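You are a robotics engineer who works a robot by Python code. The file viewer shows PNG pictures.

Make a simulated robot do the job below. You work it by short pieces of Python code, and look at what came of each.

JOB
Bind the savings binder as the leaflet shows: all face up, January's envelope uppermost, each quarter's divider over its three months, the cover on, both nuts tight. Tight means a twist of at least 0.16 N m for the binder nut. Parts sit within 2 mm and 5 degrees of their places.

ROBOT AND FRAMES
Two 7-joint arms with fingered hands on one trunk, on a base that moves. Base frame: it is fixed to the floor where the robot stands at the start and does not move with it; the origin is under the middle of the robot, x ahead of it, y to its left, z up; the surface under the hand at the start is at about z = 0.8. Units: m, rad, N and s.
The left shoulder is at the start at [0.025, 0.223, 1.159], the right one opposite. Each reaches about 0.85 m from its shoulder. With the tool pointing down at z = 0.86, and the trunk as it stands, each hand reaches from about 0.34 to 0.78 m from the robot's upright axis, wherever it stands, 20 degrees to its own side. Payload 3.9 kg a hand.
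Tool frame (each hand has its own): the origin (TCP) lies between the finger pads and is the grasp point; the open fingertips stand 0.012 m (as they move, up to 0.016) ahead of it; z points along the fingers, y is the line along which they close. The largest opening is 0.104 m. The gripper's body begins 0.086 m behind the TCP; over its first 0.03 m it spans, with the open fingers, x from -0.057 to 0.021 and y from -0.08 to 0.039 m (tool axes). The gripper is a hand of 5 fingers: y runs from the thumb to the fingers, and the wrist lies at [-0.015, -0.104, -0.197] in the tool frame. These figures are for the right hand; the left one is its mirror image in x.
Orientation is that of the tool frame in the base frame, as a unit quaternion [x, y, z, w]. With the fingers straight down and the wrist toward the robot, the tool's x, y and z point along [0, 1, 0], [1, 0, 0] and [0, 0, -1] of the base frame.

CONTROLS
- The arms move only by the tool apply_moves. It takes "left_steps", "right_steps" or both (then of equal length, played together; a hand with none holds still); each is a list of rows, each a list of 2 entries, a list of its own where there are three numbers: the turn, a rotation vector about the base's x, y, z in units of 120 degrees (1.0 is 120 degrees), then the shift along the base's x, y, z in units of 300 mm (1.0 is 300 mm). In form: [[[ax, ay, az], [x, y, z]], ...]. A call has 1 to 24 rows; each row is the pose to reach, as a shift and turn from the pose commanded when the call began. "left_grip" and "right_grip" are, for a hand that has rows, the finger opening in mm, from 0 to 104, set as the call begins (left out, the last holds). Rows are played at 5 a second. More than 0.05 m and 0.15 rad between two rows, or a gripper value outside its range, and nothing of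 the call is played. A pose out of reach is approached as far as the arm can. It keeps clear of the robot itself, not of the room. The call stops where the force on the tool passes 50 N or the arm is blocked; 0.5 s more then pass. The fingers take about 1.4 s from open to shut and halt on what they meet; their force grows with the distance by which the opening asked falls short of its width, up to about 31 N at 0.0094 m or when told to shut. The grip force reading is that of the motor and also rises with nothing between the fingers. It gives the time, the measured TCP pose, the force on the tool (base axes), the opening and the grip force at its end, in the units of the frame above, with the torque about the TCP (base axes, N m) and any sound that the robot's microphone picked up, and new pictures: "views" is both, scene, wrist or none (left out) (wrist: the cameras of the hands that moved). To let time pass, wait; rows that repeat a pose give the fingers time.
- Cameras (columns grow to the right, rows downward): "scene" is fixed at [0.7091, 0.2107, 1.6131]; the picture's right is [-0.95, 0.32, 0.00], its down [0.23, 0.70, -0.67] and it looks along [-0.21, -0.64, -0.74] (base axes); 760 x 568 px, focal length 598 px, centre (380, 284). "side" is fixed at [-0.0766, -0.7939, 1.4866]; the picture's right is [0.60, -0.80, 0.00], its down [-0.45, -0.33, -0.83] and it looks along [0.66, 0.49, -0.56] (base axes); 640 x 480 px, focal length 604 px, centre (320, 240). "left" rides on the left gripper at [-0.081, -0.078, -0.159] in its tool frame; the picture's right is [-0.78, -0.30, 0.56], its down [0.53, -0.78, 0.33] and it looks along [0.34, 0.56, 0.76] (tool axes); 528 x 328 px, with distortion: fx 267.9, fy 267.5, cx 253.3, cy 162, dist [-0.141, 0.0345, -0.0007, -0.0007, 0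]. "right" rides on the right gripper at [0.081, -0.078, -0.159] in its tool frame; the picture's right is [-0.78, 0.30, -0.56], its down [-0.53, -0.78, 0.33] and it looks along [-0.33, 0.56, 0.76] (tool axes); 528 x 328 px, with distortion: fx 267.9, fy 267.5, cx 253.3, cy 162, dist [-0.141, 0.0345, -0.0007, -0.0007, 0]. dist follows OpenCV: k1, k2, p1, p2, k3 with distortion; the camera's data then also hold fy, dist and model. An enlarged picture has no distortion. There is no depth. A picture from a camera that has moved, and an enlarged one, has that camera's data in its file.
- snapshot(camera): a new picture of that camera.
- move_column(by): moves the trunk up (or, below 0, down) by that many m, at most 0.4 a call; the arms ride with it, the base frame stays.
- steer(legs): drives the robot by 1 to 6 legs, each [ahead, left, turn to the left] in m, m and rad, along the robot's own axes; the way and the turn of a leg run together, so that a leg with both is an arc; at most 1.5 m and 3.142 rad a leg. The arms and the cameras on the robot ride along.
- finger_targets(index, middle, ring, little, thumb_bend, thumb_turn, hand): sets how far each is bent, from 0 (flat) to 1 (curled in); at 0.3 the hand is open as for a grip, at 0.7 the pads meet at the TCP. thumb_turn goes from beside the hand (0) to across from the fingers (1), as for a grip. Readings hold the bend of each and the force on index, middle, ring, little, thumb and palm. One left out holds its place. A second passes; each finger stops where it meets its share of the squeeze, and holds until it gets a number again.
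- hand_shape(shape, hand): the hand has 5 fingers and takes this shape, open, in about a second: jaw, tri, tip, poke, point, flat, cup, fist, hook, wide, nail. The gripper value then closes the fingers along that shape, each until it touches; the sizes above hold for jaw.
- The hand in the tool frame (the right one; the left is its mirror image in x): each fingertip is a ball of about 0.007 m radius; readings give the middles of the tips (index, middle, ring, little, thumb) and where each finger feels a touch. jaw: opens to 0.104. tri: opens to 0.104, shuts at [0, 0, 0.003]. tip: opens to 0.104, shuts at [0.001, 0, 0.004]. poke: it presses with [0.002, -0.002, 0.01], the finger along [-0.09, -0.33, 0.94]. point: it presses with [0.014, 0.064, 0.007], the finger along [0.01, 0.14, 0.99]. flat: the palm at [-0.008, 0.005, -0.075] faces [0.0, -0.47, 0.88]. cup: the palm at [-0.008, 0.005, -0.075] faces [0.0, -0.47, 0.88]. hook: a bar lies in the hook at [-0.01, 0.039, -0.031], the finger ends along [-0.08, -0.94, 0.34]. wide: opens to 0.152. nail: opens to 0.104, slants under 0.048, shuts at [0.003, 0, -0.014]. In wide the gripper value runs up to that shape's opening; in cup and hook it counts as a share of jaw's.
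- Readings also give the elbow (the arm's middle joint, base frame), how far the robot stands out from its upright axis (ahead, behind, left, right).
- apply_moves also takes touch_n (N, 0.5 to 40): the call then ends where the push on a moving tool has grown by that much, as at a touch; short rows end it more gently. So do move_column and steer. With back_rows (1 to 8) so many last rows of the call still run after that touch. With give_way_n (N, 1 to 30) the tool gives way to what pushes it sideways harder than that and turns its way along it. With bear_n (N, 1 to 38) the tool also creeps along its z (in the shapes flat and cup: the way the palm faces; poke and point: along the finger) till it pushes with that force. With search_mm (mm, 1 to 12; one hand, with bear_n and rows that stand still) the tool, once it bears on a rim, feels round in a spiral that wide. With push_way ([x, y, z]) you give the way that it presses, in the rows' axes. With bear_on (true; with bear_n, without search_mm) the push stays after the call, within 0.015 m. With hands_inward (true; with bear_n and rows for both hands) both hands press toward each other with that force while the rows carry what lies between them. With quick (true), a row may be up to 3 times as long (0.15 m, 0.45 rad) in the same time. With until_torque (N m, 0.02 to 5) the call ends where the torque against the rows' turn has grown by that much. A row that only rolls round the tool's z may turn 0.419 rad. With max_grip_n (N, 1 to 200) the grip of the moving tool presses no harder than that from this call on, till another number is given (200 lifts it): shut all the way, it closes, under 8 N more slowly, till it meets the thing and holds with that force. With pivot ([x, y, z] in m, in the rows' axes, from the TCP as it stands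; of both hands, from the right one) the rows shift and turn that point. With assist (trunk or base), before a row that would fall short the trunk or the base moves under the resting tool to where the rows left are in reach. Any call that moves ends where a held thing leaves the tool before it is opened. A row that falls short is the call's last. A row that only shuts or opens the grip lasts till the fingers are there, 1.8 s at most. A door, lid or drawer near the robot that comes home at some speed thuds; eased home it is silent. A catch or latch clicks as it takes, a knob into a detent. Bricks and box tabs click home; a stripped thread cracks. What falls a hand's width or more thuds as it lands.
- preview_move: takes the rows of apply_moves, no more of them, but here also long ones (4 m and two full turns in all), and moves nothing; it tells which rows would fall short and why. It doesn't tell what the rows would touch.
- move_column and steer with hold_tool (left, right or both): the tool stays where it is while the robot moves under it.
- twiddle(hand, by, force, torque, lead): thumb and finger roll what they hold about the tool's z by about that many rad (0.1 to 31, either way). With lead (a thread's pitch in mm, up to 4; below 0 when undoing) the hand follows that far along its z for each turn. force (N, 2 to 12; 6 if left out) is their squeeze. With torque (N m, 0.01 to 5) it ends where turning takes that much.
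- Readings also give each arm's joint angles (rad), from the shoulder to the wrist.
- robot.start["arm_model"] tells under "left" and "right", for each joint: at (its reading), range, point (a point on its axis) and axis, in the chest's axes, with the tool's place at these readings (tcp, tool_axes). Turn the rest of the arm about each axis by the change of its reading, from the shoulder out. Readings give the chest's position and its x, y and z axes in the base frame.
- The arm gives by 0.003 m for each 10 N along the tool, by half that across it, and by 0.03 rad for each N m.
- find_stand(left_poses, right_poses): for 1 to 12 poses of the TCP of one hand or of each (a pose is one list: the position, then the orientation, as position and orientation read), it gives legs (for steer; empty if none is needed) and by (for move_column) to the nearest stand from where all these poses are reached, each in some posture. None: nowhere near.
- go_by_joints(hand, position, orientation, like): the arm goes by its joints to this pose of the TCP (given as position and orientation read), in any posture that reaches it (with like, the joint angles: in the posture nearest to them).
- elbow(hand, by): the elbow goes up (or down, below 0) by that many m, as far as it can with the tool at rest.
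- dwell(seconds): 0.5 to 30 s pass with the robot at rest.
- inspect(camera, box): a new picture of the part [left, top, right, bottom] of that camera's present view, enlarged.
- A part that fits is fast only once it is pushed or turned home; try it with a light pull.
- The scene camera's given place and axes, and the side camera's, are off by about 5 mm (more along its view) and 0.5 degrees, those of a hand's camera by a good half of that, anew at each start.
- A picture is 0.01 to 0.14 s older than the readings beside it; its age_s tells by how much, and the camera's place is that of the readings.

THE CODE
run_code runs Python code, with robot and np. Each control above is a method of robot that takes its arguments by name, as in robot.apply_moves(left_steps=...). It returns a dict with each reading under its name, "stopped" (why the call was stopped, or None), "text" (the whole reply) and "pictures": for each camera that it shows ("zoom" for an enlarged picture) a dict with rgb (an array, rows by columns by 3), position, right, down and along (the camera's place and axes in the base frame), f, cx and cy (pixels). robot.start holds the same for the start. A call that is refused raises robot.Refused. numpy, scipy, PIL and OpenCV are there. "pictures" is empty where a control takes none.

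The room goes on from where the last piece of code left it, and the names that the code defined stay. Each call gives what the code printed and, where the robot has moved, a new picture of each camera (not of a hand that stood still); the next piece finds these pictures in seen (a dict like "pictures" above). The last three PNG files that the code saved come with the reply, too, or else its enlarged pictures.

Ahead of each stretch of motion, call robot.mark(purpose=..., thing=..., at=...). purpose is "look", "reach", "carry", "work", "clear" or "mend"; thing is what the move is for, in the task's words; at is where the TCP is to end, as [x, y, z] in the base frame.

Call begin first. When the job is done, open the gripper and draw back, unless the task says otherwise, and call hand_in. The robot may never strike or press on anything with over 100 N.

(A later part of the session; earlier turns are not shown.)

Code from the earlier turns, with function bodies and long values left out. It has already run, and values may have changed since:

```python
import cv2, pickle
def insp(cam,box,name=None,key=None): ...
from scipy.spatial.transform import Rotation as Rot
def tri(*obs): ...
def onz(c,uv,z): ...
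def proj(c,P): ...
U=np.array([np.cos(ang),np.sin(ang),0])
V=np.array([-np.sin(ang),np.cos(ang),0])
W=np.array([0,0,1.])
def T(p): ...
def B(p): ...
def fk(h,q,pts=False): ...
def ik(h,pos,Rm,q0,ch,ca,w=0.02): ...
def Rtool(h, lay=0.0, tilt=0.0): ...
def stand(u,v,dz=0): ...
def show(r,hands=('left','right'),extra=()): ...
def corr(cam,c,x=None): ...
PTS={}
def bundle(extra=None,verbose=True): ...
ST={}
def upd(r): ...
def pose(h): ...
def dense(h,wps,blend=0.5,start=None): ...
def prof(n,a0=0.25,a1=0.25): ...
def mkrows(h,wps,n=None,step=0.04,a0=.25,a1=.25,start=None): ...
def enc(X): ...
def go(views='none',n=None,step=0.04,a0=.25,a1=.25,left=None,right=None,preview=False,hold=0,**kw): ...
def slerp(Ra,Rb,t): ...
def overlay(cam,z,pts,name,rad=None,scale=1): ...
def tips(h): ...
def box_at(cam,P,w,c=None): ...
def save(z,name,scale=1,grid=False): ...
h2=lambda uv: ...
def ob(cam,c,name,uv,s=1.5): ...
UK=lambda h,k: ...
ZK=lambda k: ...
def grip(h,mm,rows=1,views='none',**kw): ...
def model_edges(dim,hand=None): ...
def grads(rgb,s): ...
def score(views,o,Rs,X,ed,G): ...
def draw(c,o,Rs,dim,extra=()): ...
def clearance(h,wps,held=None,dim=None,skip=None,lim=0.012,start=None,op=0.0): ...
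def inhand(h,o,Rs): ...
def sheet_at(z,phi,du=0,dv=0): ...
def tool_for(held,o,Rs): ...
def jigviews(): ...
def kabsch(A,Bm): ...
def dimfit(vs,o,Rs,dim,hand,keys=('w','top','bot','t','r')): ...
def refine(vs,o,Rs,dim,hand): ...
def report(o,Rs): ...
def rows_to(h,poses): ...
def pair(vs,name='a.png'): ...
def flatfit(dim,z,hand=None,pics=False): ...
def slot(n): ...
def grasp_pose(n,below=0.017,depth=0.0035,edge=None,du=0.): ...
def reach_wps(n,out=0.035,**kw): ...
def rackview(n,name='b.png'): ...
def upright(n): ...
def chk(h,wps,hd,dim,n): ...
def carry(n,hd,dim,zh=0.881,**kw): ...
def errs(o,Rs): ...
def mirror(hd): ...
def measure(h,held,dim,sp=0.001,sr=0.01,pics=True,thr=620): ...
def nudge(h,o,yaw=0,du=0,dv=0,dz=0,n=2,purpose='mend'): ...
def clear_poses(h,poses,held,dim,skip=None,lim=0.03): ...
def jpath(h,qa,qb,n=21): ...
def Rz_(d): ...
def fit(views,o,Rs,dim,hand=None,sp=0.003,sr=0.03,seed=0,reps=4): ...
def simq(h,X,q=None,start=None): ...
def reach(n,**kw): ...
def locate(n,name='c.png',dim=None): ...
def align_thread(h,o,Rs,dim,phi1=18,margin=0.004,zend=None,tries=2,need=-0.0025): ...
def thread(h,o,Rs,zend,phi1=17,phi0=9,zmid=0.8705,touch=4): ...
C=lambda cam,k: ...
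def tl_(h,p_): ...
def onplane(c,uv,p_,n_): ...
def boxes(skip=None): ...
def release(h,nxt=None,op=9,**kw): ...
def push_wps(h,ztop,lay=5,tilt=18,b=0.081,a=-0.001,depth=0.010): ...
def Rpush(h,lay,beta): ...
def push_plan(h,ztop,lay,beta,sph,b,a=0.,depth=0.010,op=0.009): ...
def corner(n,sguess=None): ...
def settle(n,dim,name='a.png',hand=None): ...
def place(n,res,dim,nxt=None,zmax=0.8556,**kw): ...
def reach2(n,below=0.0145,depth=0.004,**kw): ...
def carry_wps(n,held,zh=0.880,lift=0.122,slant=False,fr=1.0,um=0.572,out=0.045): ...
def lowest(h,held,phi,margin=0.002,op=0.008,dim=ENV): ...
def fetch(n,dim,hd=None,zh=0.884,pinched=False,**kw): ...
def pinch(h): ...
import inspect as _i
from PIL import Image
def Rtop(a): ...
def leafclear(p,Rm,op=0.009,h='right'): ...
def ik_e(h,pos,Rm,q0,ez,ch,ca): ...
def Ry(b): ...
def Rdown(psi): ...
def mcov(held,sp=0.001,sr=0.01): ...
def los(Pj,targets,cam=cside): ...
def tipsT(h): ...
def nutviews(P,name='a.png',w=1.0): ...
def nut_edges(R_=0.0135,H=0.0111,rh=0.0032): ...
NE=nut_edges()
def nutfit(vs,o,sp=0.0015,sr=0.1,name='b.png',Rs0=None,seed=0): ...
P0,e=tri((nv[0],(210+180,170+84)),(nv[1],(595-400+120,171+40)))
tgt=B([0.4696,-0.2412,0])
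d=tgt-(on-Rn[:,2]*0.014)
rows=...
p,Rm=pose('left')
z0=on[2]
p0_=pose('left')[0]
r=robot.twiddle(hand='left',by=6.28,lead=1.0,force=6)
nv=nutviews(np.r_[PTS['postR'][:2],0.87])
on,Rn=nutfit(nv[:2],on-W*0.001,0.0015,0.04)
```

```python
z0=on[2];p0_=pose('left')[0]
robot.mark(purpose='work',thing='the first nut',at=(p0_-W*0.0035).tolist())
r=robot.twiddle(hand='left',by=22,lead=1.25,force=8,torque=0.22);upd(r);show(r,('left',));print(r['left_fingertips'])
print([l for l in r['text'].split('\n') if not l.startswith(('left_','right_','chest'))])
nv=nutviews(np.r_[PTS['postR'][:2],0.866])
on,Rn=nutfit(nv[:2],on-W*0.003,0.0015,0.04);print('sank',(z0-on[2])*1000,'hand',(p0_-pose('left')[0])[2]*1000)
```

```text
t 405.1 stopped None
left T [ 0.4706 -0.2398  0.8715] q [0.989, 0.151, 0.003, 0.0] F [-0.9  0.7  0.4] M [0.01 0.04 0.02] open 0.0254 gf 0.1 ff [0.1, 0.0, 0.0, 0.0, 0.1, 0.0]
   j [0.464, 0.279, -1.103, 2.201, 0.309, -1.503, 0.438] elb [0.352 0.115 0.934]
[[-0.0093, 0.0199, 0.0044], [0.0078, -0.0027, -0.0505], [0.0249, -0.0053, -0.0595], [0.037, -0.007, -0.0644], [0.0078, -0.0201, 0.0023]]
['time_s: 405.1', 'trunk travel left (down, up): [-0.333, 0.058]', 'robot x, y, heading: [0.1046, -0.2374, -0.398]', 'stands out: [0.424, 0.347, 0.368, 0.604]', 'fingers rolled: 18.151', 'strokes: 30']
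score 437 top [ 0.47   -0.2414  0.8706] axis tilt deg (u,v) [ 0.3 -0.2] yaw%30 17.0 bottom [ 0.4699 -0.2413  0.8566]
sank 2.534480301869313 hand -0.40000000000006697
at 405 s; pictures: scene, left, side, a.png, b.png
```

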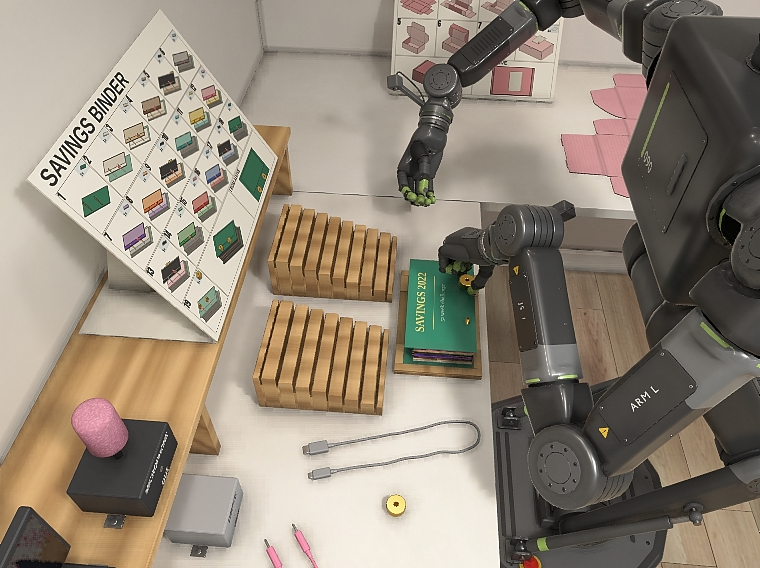

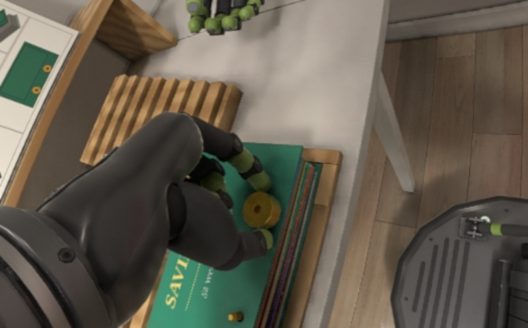

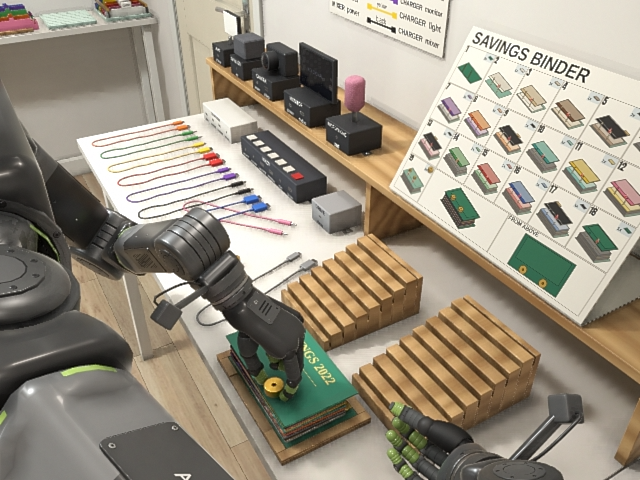

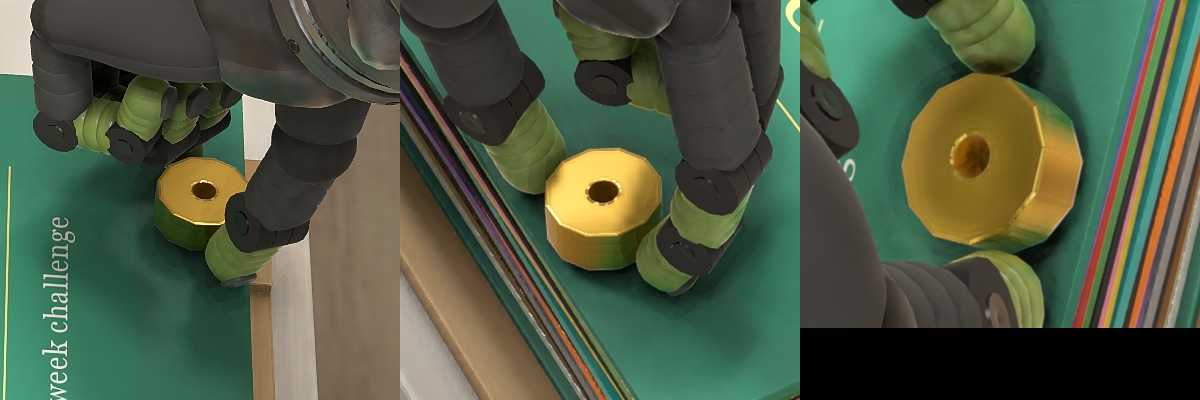

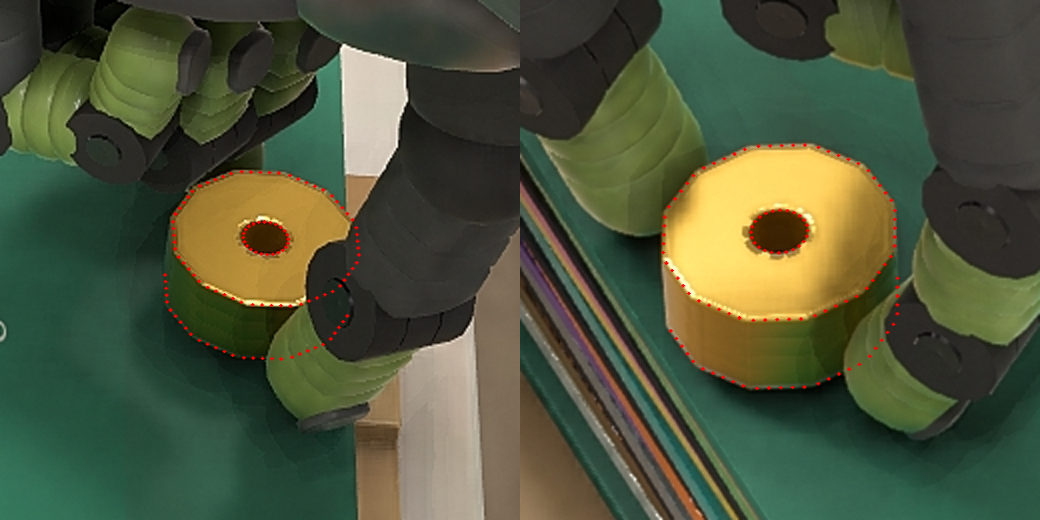

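```python
print(r['text'])
p0_=pose('left')[0]
robot.mark(purpose='work',thing='the first nut',at=(p0_-W*0.0023).tolist())
r=robot.apply_moves(left_steps=enc(np.array([np.r_[-W*dz,0,0,0] for dz in (0.0013,0.0023)])),touch_n=3);upd(r);show(r,('left',));print(r['left_fingertips'],r.get('left_touch'))
```

```text
time_s: 405.1
left_position: [0.3416, -0.4028, 0.8715]
left_orientation: [0.989, 0.151, 0.003, 0.0]
left_force: [-0.6, 1.0, 0.4]
left_mean force: [0.68, 0.23, -0.05]
left_torque: [0.02, 0.03, 0.02]
left_opening: 0.0254
left_grip_force: 0.1
left_shape: tip
left_bend: [0.6, 0.95, 0.97, 0.99, 0.64, 1.0]
left_finger forces: [0.1, 0.0, 0.0, 0.0, 0.1, 0.0]
left_fingertips: [[-0.0093, 0.0199, 0.0044], [0.0078, -0.0027, -0.0505], [0.0249, -0.0053, -0.0595], [0.037, -0.007, -0.0644], [0.0078, -0.0201, 0.0023]]
left_joint angles: [0.464, 0.279, -1.103, 2.201, 0.309, -1.503, 0.438]
left_elbow: [0.369, -0.0298, 0.9345]
right_position: [0.3622, -0.5867, 0.9242]
right_orientation: [0.73, 0.102, 0.249, -0.629]
right_force: [0.2, 0.8, -0.5]
right_mean force: [0.07, -0.03, -0.03]
right_torque: [0.0, 0.0, 0.01]
right_opening: 0.0101
right_grip_force: 0.1
right_shape: jaw
right_bend: [0.67, 0.67, 0.66, 0.67, 0.66, 1.0]
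right_finger forces: [0.0, 0.0, 0.0, 0.0, 0.0, 0.0]
right_fingertips: [[0.0061, 0.0111, 0.0047], [-0.0115, 0.0103, 0.0033], [-0.0269, 0.0118, 0.0002], [-0.0431, 0.0142, -0.0132], [0.0, -0.0123, 0.003]]
right_joint angles: [1.297, 1.312, -1.869, 1.796, 2.555, -0.663, 0.822]
right_elbow: [-0.0002, -0.775, 1.1855]
trunk travel left (down, up): [-0.333, 0.058]
robot x, y, heading: [0.1046, -0.2374, -0.398]
stands out: [0.424, 0.347, 0.368, 0.604]
chest position: [0.0803, -0.2312, 1.2196]
chest axes: [[0.9219, -0.3873, -0.0134], [0.3874, 0.9219, 0.0017], [0.0117, -0.0068, 0.9999]]
fingers rolled: 18.151
strokes: 30
t 405.9 stopped None
left T [ 0.4713 -0.2398  0.8688] q [0.989, 0.151, 0.003, 0.0] F [ 0.1 -0.6  1.2] M [-0.02 -0.03  0.  ] open 0.0291 gf 0.0 ff [1.3, 0.0, 0.1, 0.0, 0.1, 0.1]
   j [0.461, 0.281, -1.107, 2.197, 0.305, -1.494, 0.436] elb [0.348 0.118 0.931]
[[0.0002, 0.0221, 0.0038], [0.0084, -0.0042, -0.0478], [0.0245, -0.007, -0.0558], [0.037, -0.0084, -0.0619], [-0.0007, -0.0236, 0.0031]] [[-0.0032, 0.0238, 0.0121], None, None, None, None]
at 406 s; pictures: scene, left, side
```

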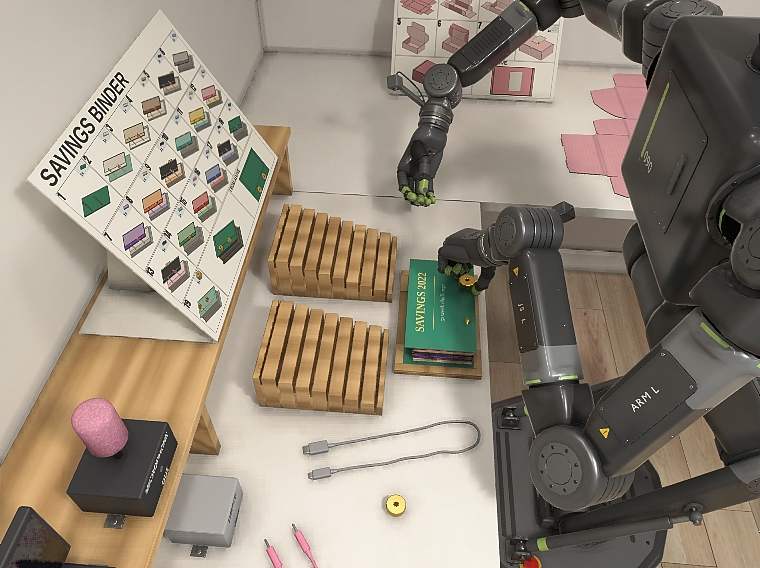

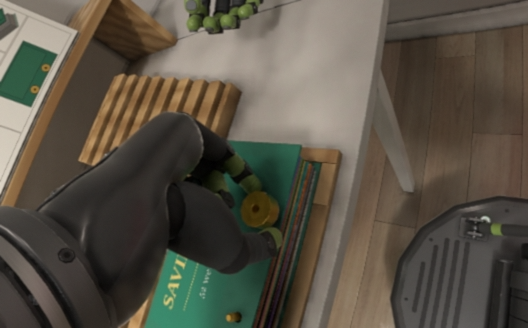

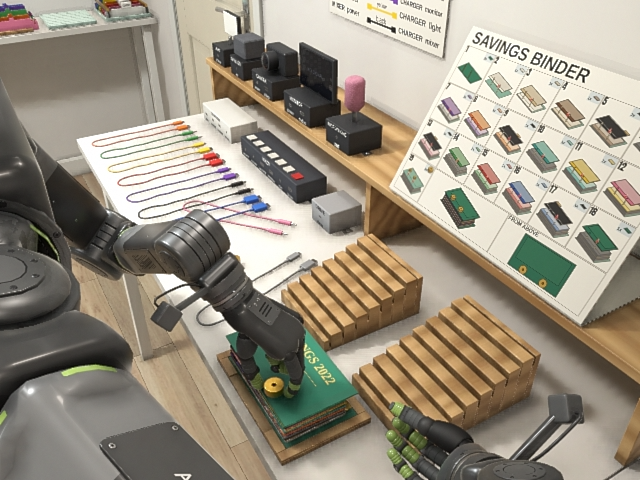

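```python
r=robot.apply_moves(left_steps=enc(np.array([np.r_[W*0.0012,0,0,0]])));upd(r);show(r,('left',))
z0=on[2];p0_=pose('left')[0]
r=robot.twiddle(hand='left',by=18,lead=0.3,force=8,torque=0.22);upd(r);show(r,('left',));print(r['left_fingertips'])
print([l for l in r['text'].split('\n') if not l.startswith(('left_','right_','chest'))])
nv=nutviews(np.r_[PTS['postR'][:2],0.866])
on,Rn=nutfit(nv[:2],on-W*0.001,0.001,0.04);print('sank',(z0-on[2])*1000,'hand',(p0_-pose('left')[0])[2]*1000)
```

```text
t 406.6 stopped None
left T [ 0.4698 -0.2398  0.8709] q [0.989, 0.151, 0.003, -0.001] F [-0.3  0.6 -0.4] M [ 0.01 -0.02 -0.01] open 0.0291 gf 0.0 ff [0.0, 0.1, 0.0, 0.0, 0.1, 0.1]
   j [0.463, 0.281, -1.105, 2.201, 0.307, -1.501, 0.436] elb [0.35  0.118 0.937]
t 440.2 stopped the twist at the wrist rose to the torque asked for
left T [ 0.4702 -0.2408  0.8743] q [0.905, -0.425, 0.001, -0.002] F [0.1 0.4 0.1] M [ 0.05  0.04 -0.02] open 0.0304 gf 0.0 ff [0.0, 0.0, 0.0, 0.0, 0.0, 0.1]
   j [0.801, 0.309, -1.155, 1.861, 1.304, -1.375, -0.744] elb [0.433 0.124 1.001]
[[0.0002, 0.0221, 0.0038], [0.0081, -0.0044, -0.0491], [0.0248, -0.0075, -0.055], [0.0374, -0.0094, -0.0618], [-0.0009, -0.0231, 0.0034]]
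['time_s: 440.2', 'trunk travel left (down, up): [-0.333, 0.058]', 'robot x, y, heading: [0.1045, -0.2374, -0.398]', 'stands out: [0.425, 0.346, 0.371, 0.604]', 'fingers rolled: 4.014', 'strokes: 8', 'stopped: the twist at the wrist rose to the torque asked for']
score 105 top [ 0.4618 -0.2417  0.8706] axis tilt deg (u,v) [14.9  8.5] yaw%30 24.5 bottom [ 0.4581 -0.2438  0.8573]
sank -0.02752378164194713 hand -3.3999999999999586
at 440 s; pictures: scene, left, side, a.png, b.png
```

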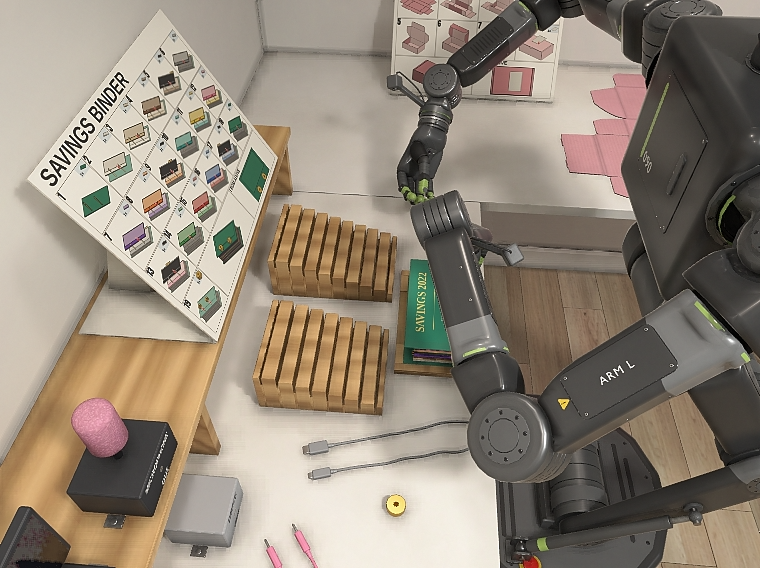

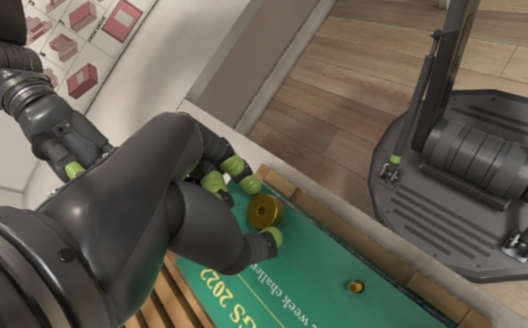

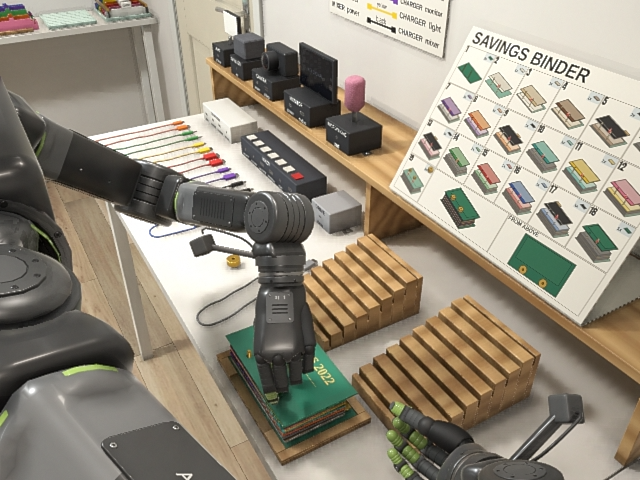

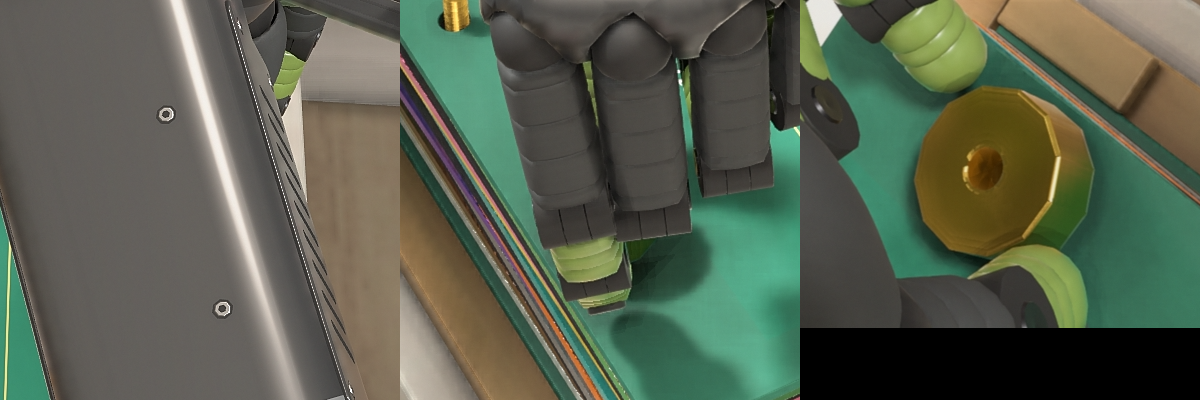

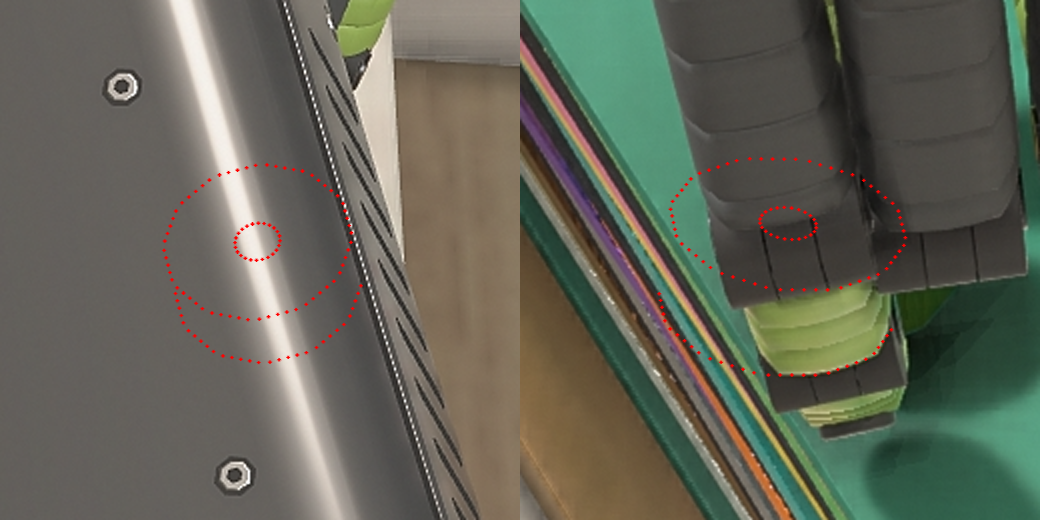

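```python
print(r['text'][:700])
sr=robot.snapshot(camera='right')['pictures']['right'];Pn=np.r_[PTS['postR'][:2],0.862]
zr=insp('right',box_at('right',Pn,88,sr),None,'nr');save(zr,'a.png',2)
sl=robot.snapshot(camera='left')['pictures']['left'];zl=insp('left',box_at('left',Pn,88,sl),None,'nl');save(zl,'b.png',2)
print(T(np.array(sr['position'])))
```

```text
time_s: 440.2
left_position: [0.3409, -0.4036, 0.8743]
left_orientation: [0.905, -0.425, 0.001, -0.002]
left_force: [0.2, 0.3, 0.1]
left_mean force: [-0.11, 0.0, 0.05]
left_torque: [0.06, 0.02, -0.02]
left_opening: 0.0304
left_grip_force: 0.0
left_shape: tip
left_bend: [0.58, 0.94, 0.95, 0.96, 0.58, 1.0]
left_finger forces: [0.0, 0.0, 0.0, 0.0, 0.0, 0.1]
left_fingertips: [[0.0002, 0.0221, 0.0038], [0.0081, -0.0044, -0.0491], [0.0248, -0.0075, -0.055], [0.0374, -0.0094, -0.0618], [-0.0009, -0.0231, 0.0034]]
left_joint angles: [0.801, 0.309, -1.155, 1.861, 1.304, -1.375, -0.744]
left_elbow: [0.4473, -0.0529, 1.0013]
right_position: [0.3627, -0.587, 0.9239]
right_orientation: [0.73, 0.1, 0.25, 
[ 0.6165 -0.5446  1.046 ]
at 440 s; pictures: a.png, b.png
```

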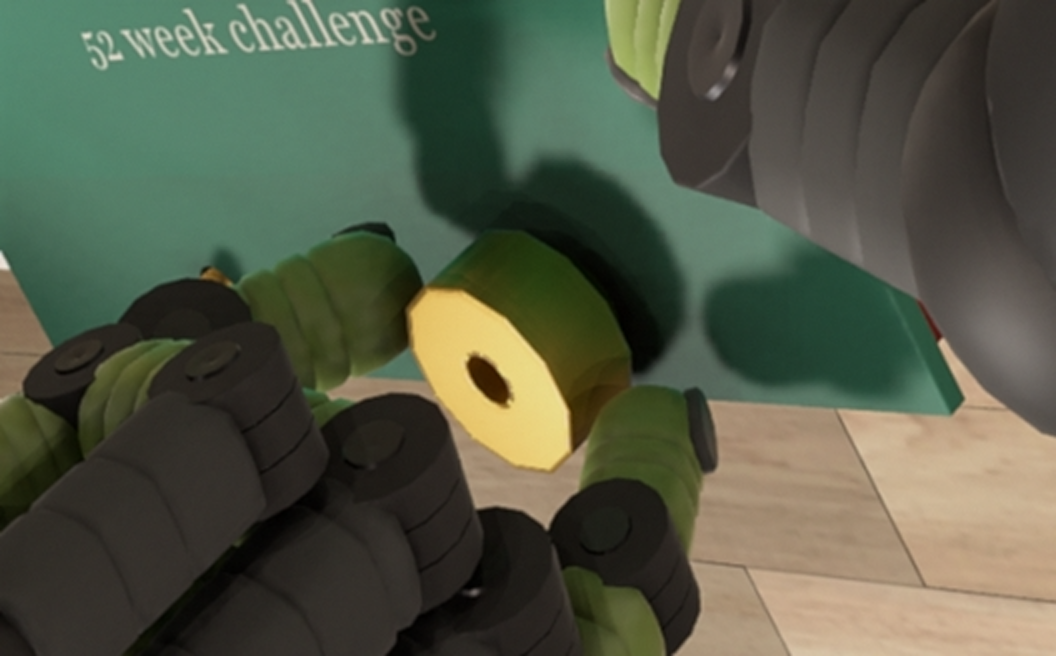

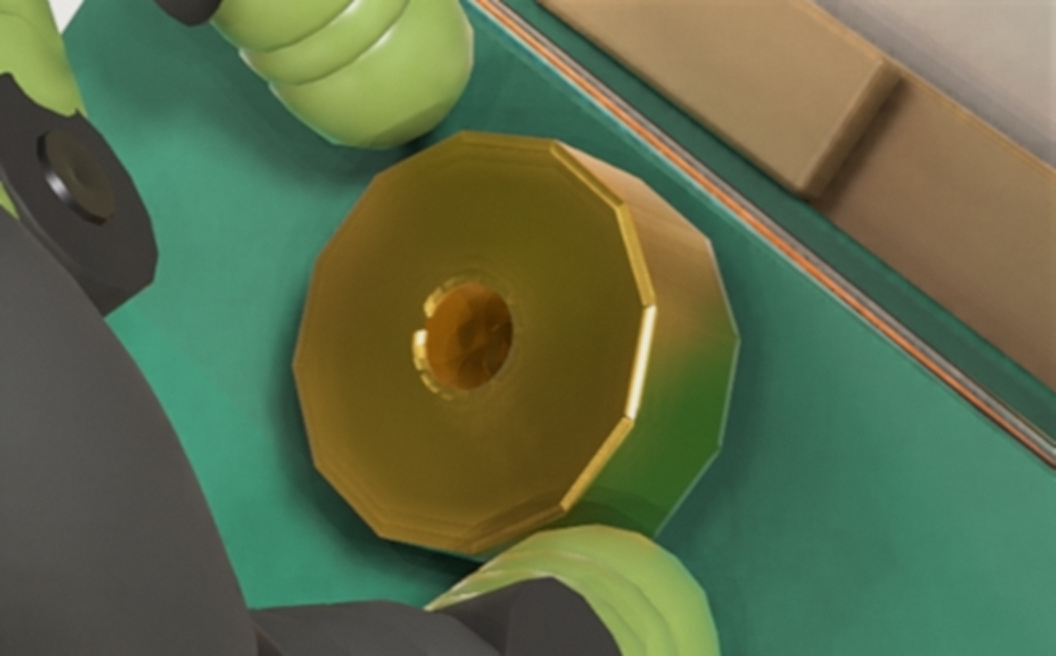

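```python
print({k:v for k,v in ST.items() if 'allow' in k})
p,Rm=pose('left')
robot.mark(purpose='work',thing='the first nut',at=(p-W*0.003).tolist())
r=robot.apply_moves(left_steps=enc(np.array([np.r_[-W*dz,0,0,0] for dz in (0.002,0.003)])));upd(r);show(r,('left',))
r=grip('left',0,max_grip_n=20);show(r,('left',));print(r['left_fingertips'],r.get('left_touch'))
def lcam_nut(name=None):
    sl=robot.snapshot(camera='left')['pictures']['left'];zl=insp('left',box_at('left',Pn,88,sl));sr=robot.snapshot(camera='right')['pictures']['right'];zr=insp('right',box_at('right',Pn,88,sr))
    if name: Image.fromarray(np.hstack([zl['rgb'],zr['rgb']])).save(name)
    return zl,zr
A0=lcam_nut('a.png')
```

```text
{"left joints allow a turn about the tool's z of": [4.014, -1.047], "right joints allow a turn about the tool's z of": [1.92, -0.349]}
t 440.9 stopped None
left T [ 0.4711 -0.2397  0.8714] q [0.905, -0.425, 0.001, -0.002] F [-0.   0.1  1.4] M [-0.01  0.01 -0.01] open 0.0304 gf 0.0 ff [0.1, 0.0, 0.0, 0.1, 0.0, 0.1]
   j [0.798, 0.309, -1.159, 1.857, 1.3, -1.37, -0.747] elb [0.435 0.125 1.001]
t 442.3 stopped None
left T [ 0.4715 -0.2395  0.8712] q [0.906, -0.422, 0.002, -0.002] F [0.3 2.6 0.2] M [-0.04  0.02  0.1 ] open 0.0229 gf 19.8 ff [13.0, 0.0, 0.0, 0.0, 16.1, 0.0]
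   j [0.796, 0.309, -1.159, 1.857, 1.299, -1.37, -0.745] elb [0.435 0.125 1.001]
[[-0.0089, 0.0142, 0.004], [0.0075, -0.003, -0.0542], [0.0248, -0.0073, -0.0614], [0.0356, -0.0074, -0.0676], [-0.001, -0.0184, 0.0033]] [[-0.0063, 0.01, 0.0048], None, None, None, [0.0002, -0.0125, 0.0023]]
at 442 s; pictures: scene, left, side, a.png
```

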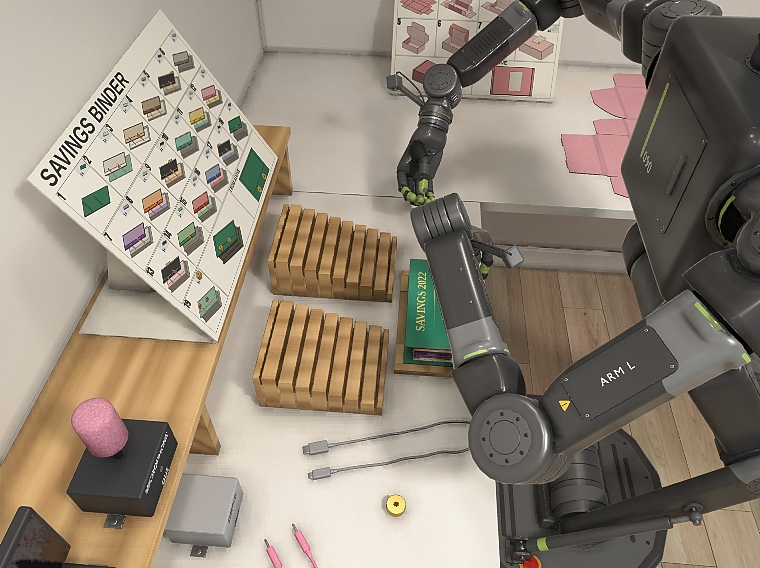

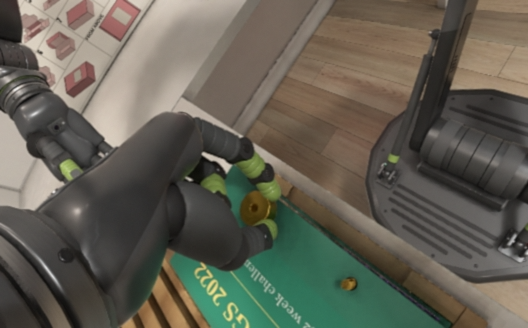

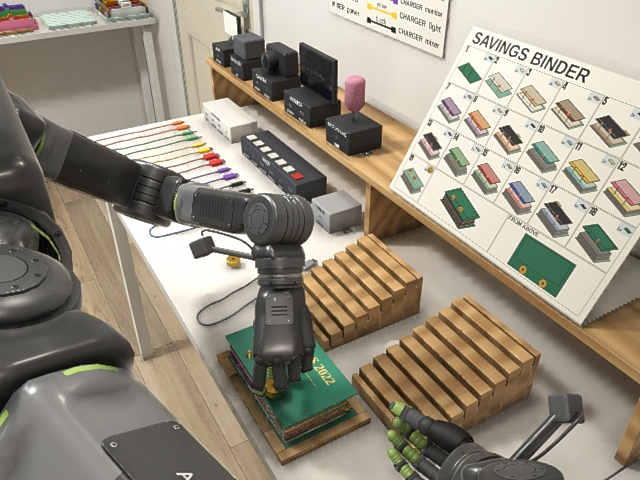

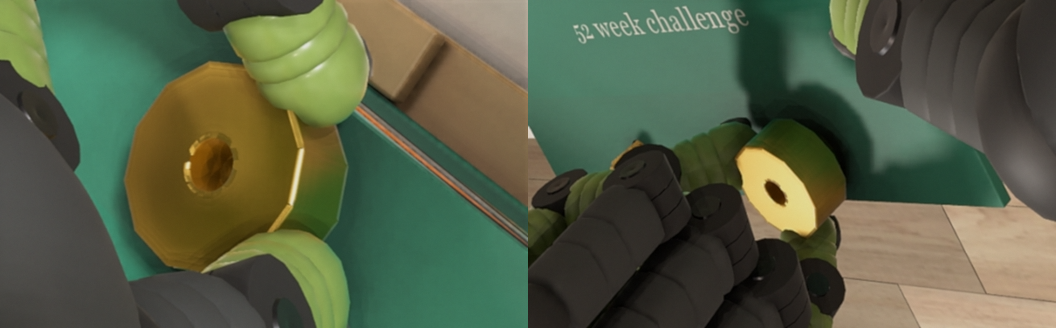

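```python
def yawof(h): 
    y=T(pose(h)[1][:,1]);return np.rad2deg(np.arctan2(-y[1],y[0]))
y0=yawof('left')
rows=np.array([np.r_[0,0,0,-W*a_] for a_ in np.arange(1,13)*0.045])
r=robot.apply_moves(left_steps=enc(rows),until_torque=0.11);upd(r);show(r,('left',));print(r['left_fingertips'],r.get('left_touch'),'turned',yawof('left')-y0)
print([l for l in r['text'].split('\n') if not l.startswith(('left_','right_','chest'))])
A1=lcam_nut('a.png')
Image.fromarray(np.hstack([A0[1]['rgb'][80:280,160:380],A1[1]['rgb'][80:280,160:380]])).resize((1320,600),Image.BICUBIC).save('b.png')
```

```text
t 445.1 stopped None
left T [ 0.4641 -0.2347  0.8711] q [0.759, -0.651, -0.001, -0.004] F [-13.1  12.3   3.8] M [ 0.01  0.01 -0.01] open 0.0136 gf 20.0 ff [22.7, 0.0, 0.0, 0.0, 13.9, 0.1]
   j [0.902, 0.19, -1.223, 1.655, 1.529, -1.592, -1.243] elb [0.462 0.085 1.02 ]
[[-0.0015, 0.0067, 0.0016], [0.0078, -0.0021, -0.059], [0.0254, -0.0048, -0.0654], [0.0371, -0.0051, -0.0698], [-0.0054, -0.0115, 0.0008]] [[0.0002, 0.0053, 0.0021], None, None, None, [-0.0014, -0.0084, 0.0009]] turned 31.290424365262282
['time_s: 445.1', "left joints allow a turn about the tool's z of: [2.269, -2.793]", 'trunk travel left (down, up): [-0.333, 0.058]', 'robot x, y, heading: [0.1045, -0.2373, -0.398]', 'stands out: [0.431, 0.348, 0.332, 0.602]']
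at 445 s; pictures: scene, left, side, a.png, b.png
```

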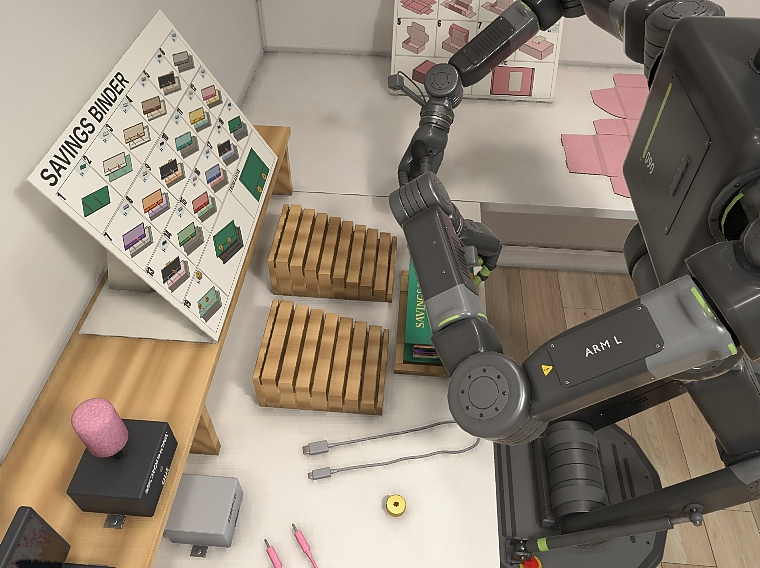

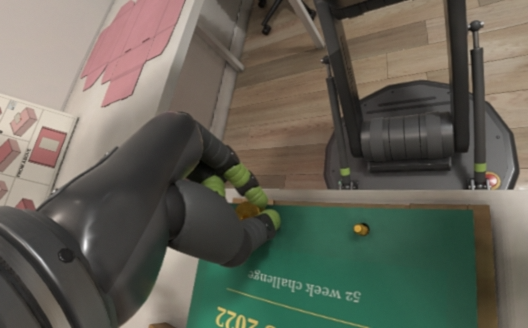

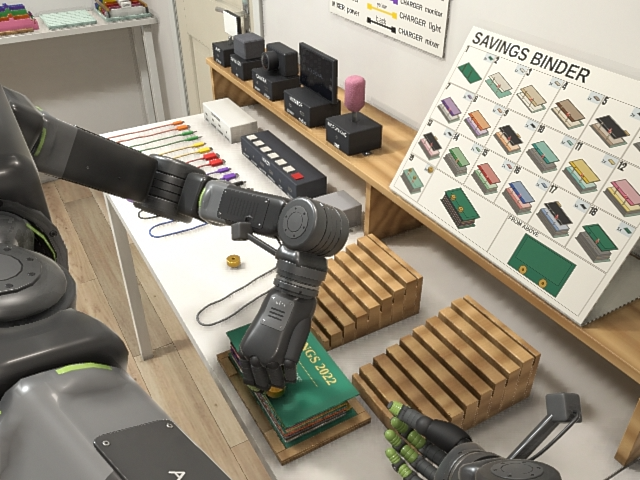

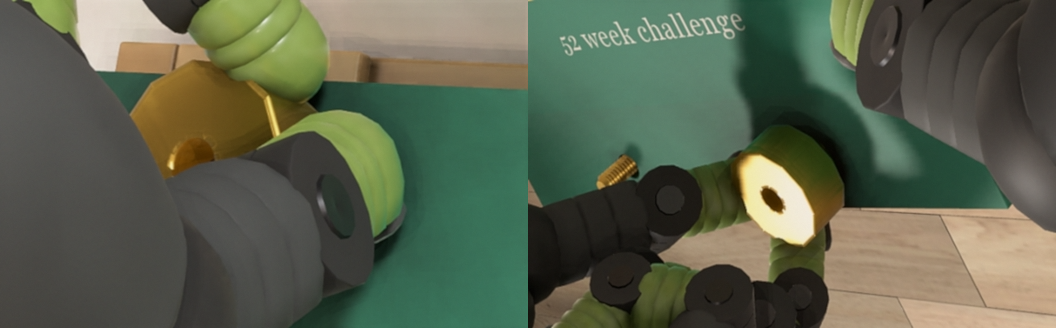

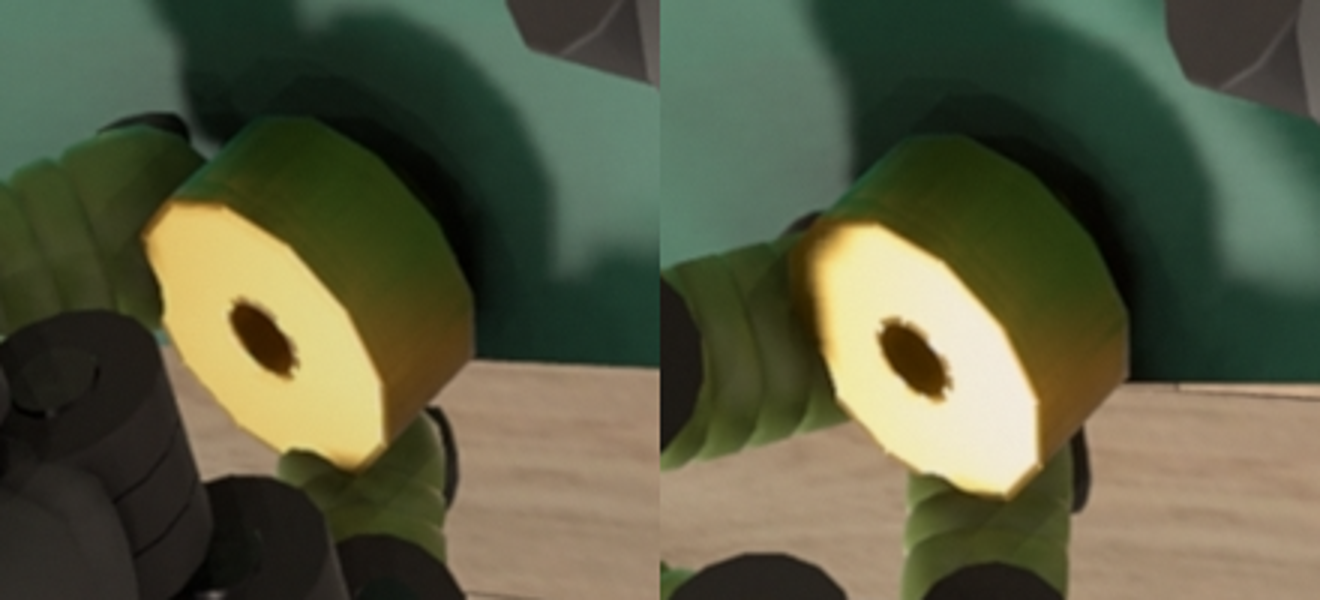

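```python
robot.mark(purpose='mend',thing='the first nut',at=B([0.47,-0.241,0.871]).tolist())
r=grip('left',38);show(r,('left',));print(r['left_fingertips'],r.get('left_touch'))
print([l for l in r['text'].split('\n') if not l.startswith(('left_','right_','chest'))])
A2=lcam_nut('a.png')
Image.fromarray(np.hstack([A0[1]['rgb'][80:280,160:380],A2[1]['rgb'][80:280,160:380]])).resize((1320,600),Image.BICUBIC).save('b.png')
insp('side',box_at('side',B([0.51,-0.2,0.85]),195),'c.png','chk1')
```

```text
t 447.9 stopped None
left T [ 0.4607 -0.2333  0.8691] q [0.757, -0.653, -0.007, -0.005] F [0.1 0.1 0.3] M [-0.01 -0.03 -0.04] open 0.0399 gf 0.0 ff [0.0, 0.0, 0.0, 0.0, 0.0, 0.0]
   j [0.897, 0.197, -1.227, 1.67, 1.532, -1.597, -1.236] elb [0.461 0.084 1.016]
[[-0.0008, 0.0258, 0.0037], [0.0083, -0.004, -0.0468], [0.025, -0.0073, -0.0559], [0.0361, -0.0076, -0.0612], [0.0009, -0.0267, 0.0031]] None
['time_s: 447.9', "left joints allow a turn about the tool's z of: [2.269, -2.793]", 'trunk travel left (down, up): [-0.333, 0.058]', 'robot x, y, heading: [0.1045, -0.2374, -0.398]', 'stands out: [0.429, 0.346, 0.331, 0.604]']
at 448 s; pictures: scene, left, side, a.png, b.png, c.png
```

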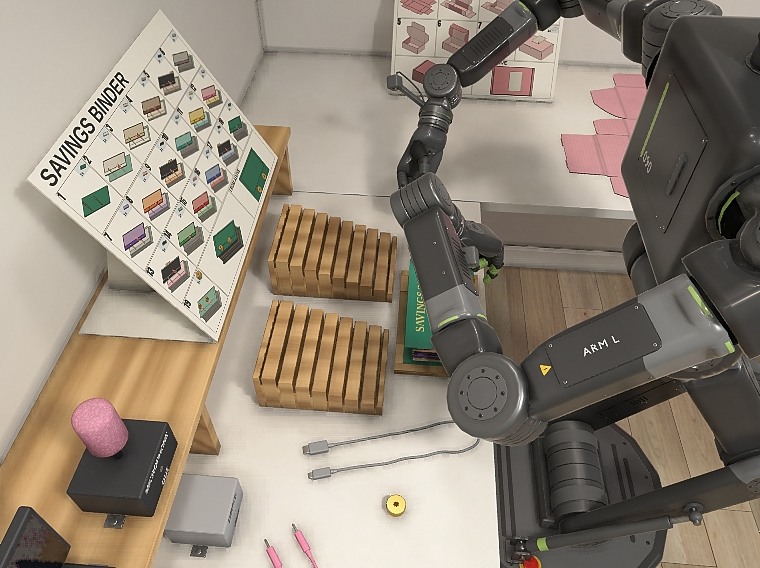

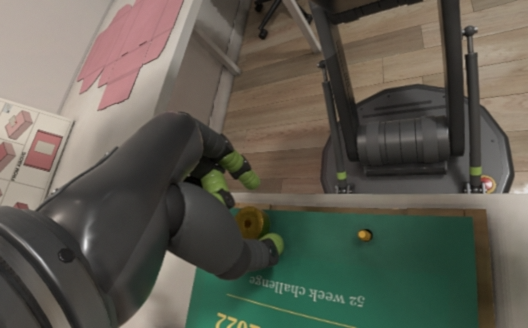

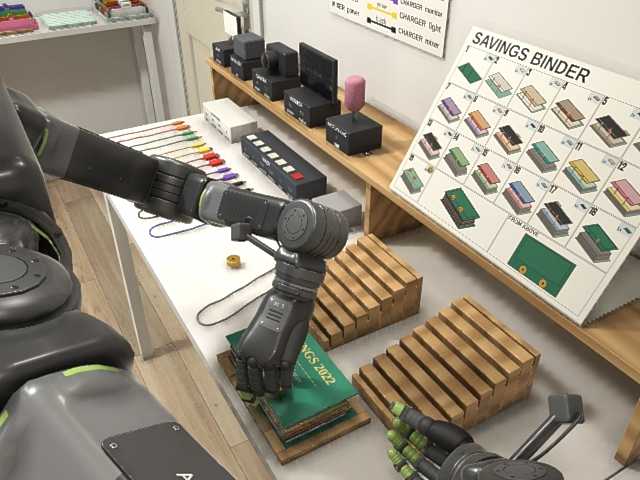

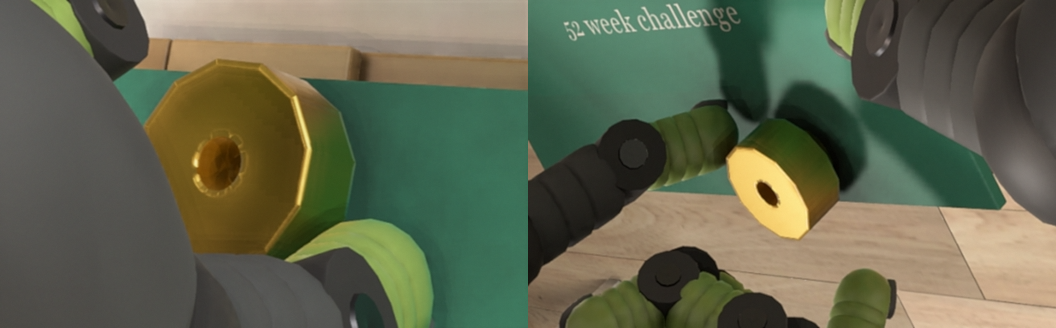

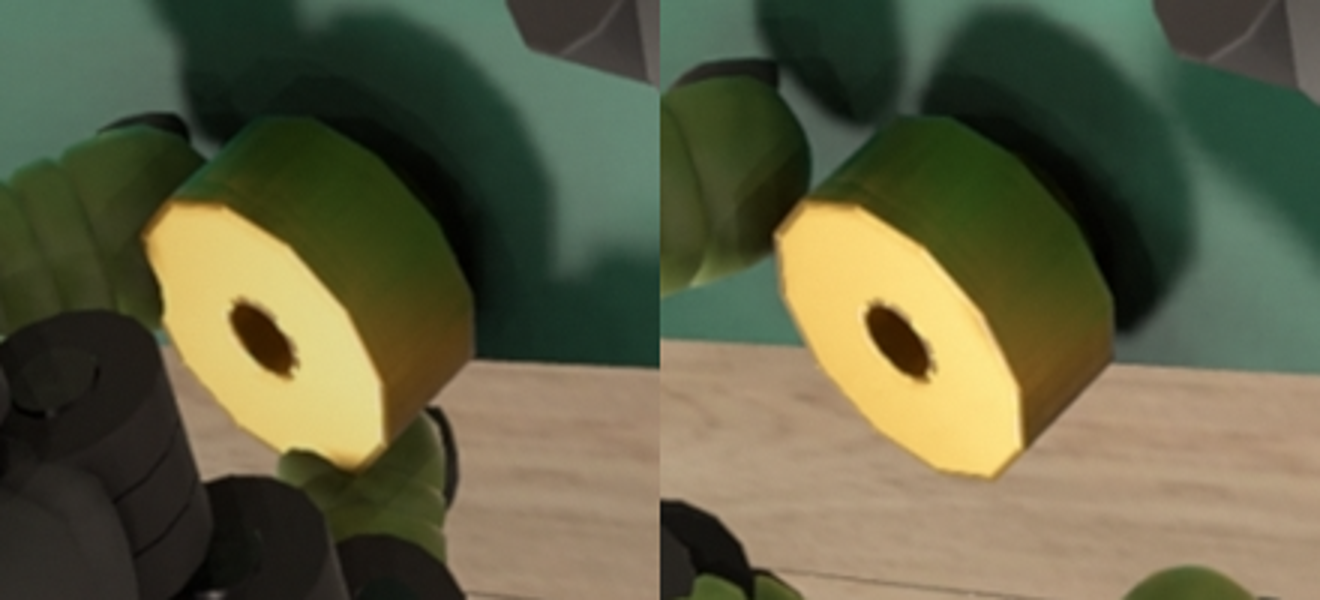

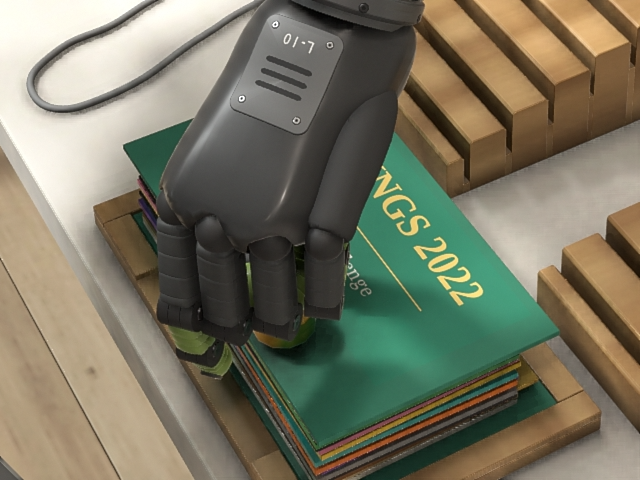

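```python
P2=np.r_[PTS['nut2'][:2],0.814]
a=corr('scene',insp('scene',box_at('scene',P2,127)));b=corr('side',insp('side',box_at('side',P2,107)))
o2,R2=nutfit([a,b],P2,0.001,0.02,'a.png')
save(a,'b.png')
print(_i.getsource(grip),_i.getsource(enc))
```

```text
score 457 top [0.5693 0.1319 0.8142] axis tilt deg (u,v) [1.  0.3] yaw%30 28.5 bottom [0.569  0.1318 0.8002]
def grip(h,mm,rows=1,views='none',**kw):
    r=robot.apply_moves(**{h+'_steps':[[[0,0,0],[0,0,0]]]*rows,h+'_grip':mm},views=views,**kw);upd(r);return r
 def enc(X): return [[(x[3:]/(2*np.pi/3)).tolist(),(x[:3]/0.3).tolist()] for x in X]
at 448 s; pictures: a.png, b.png
```

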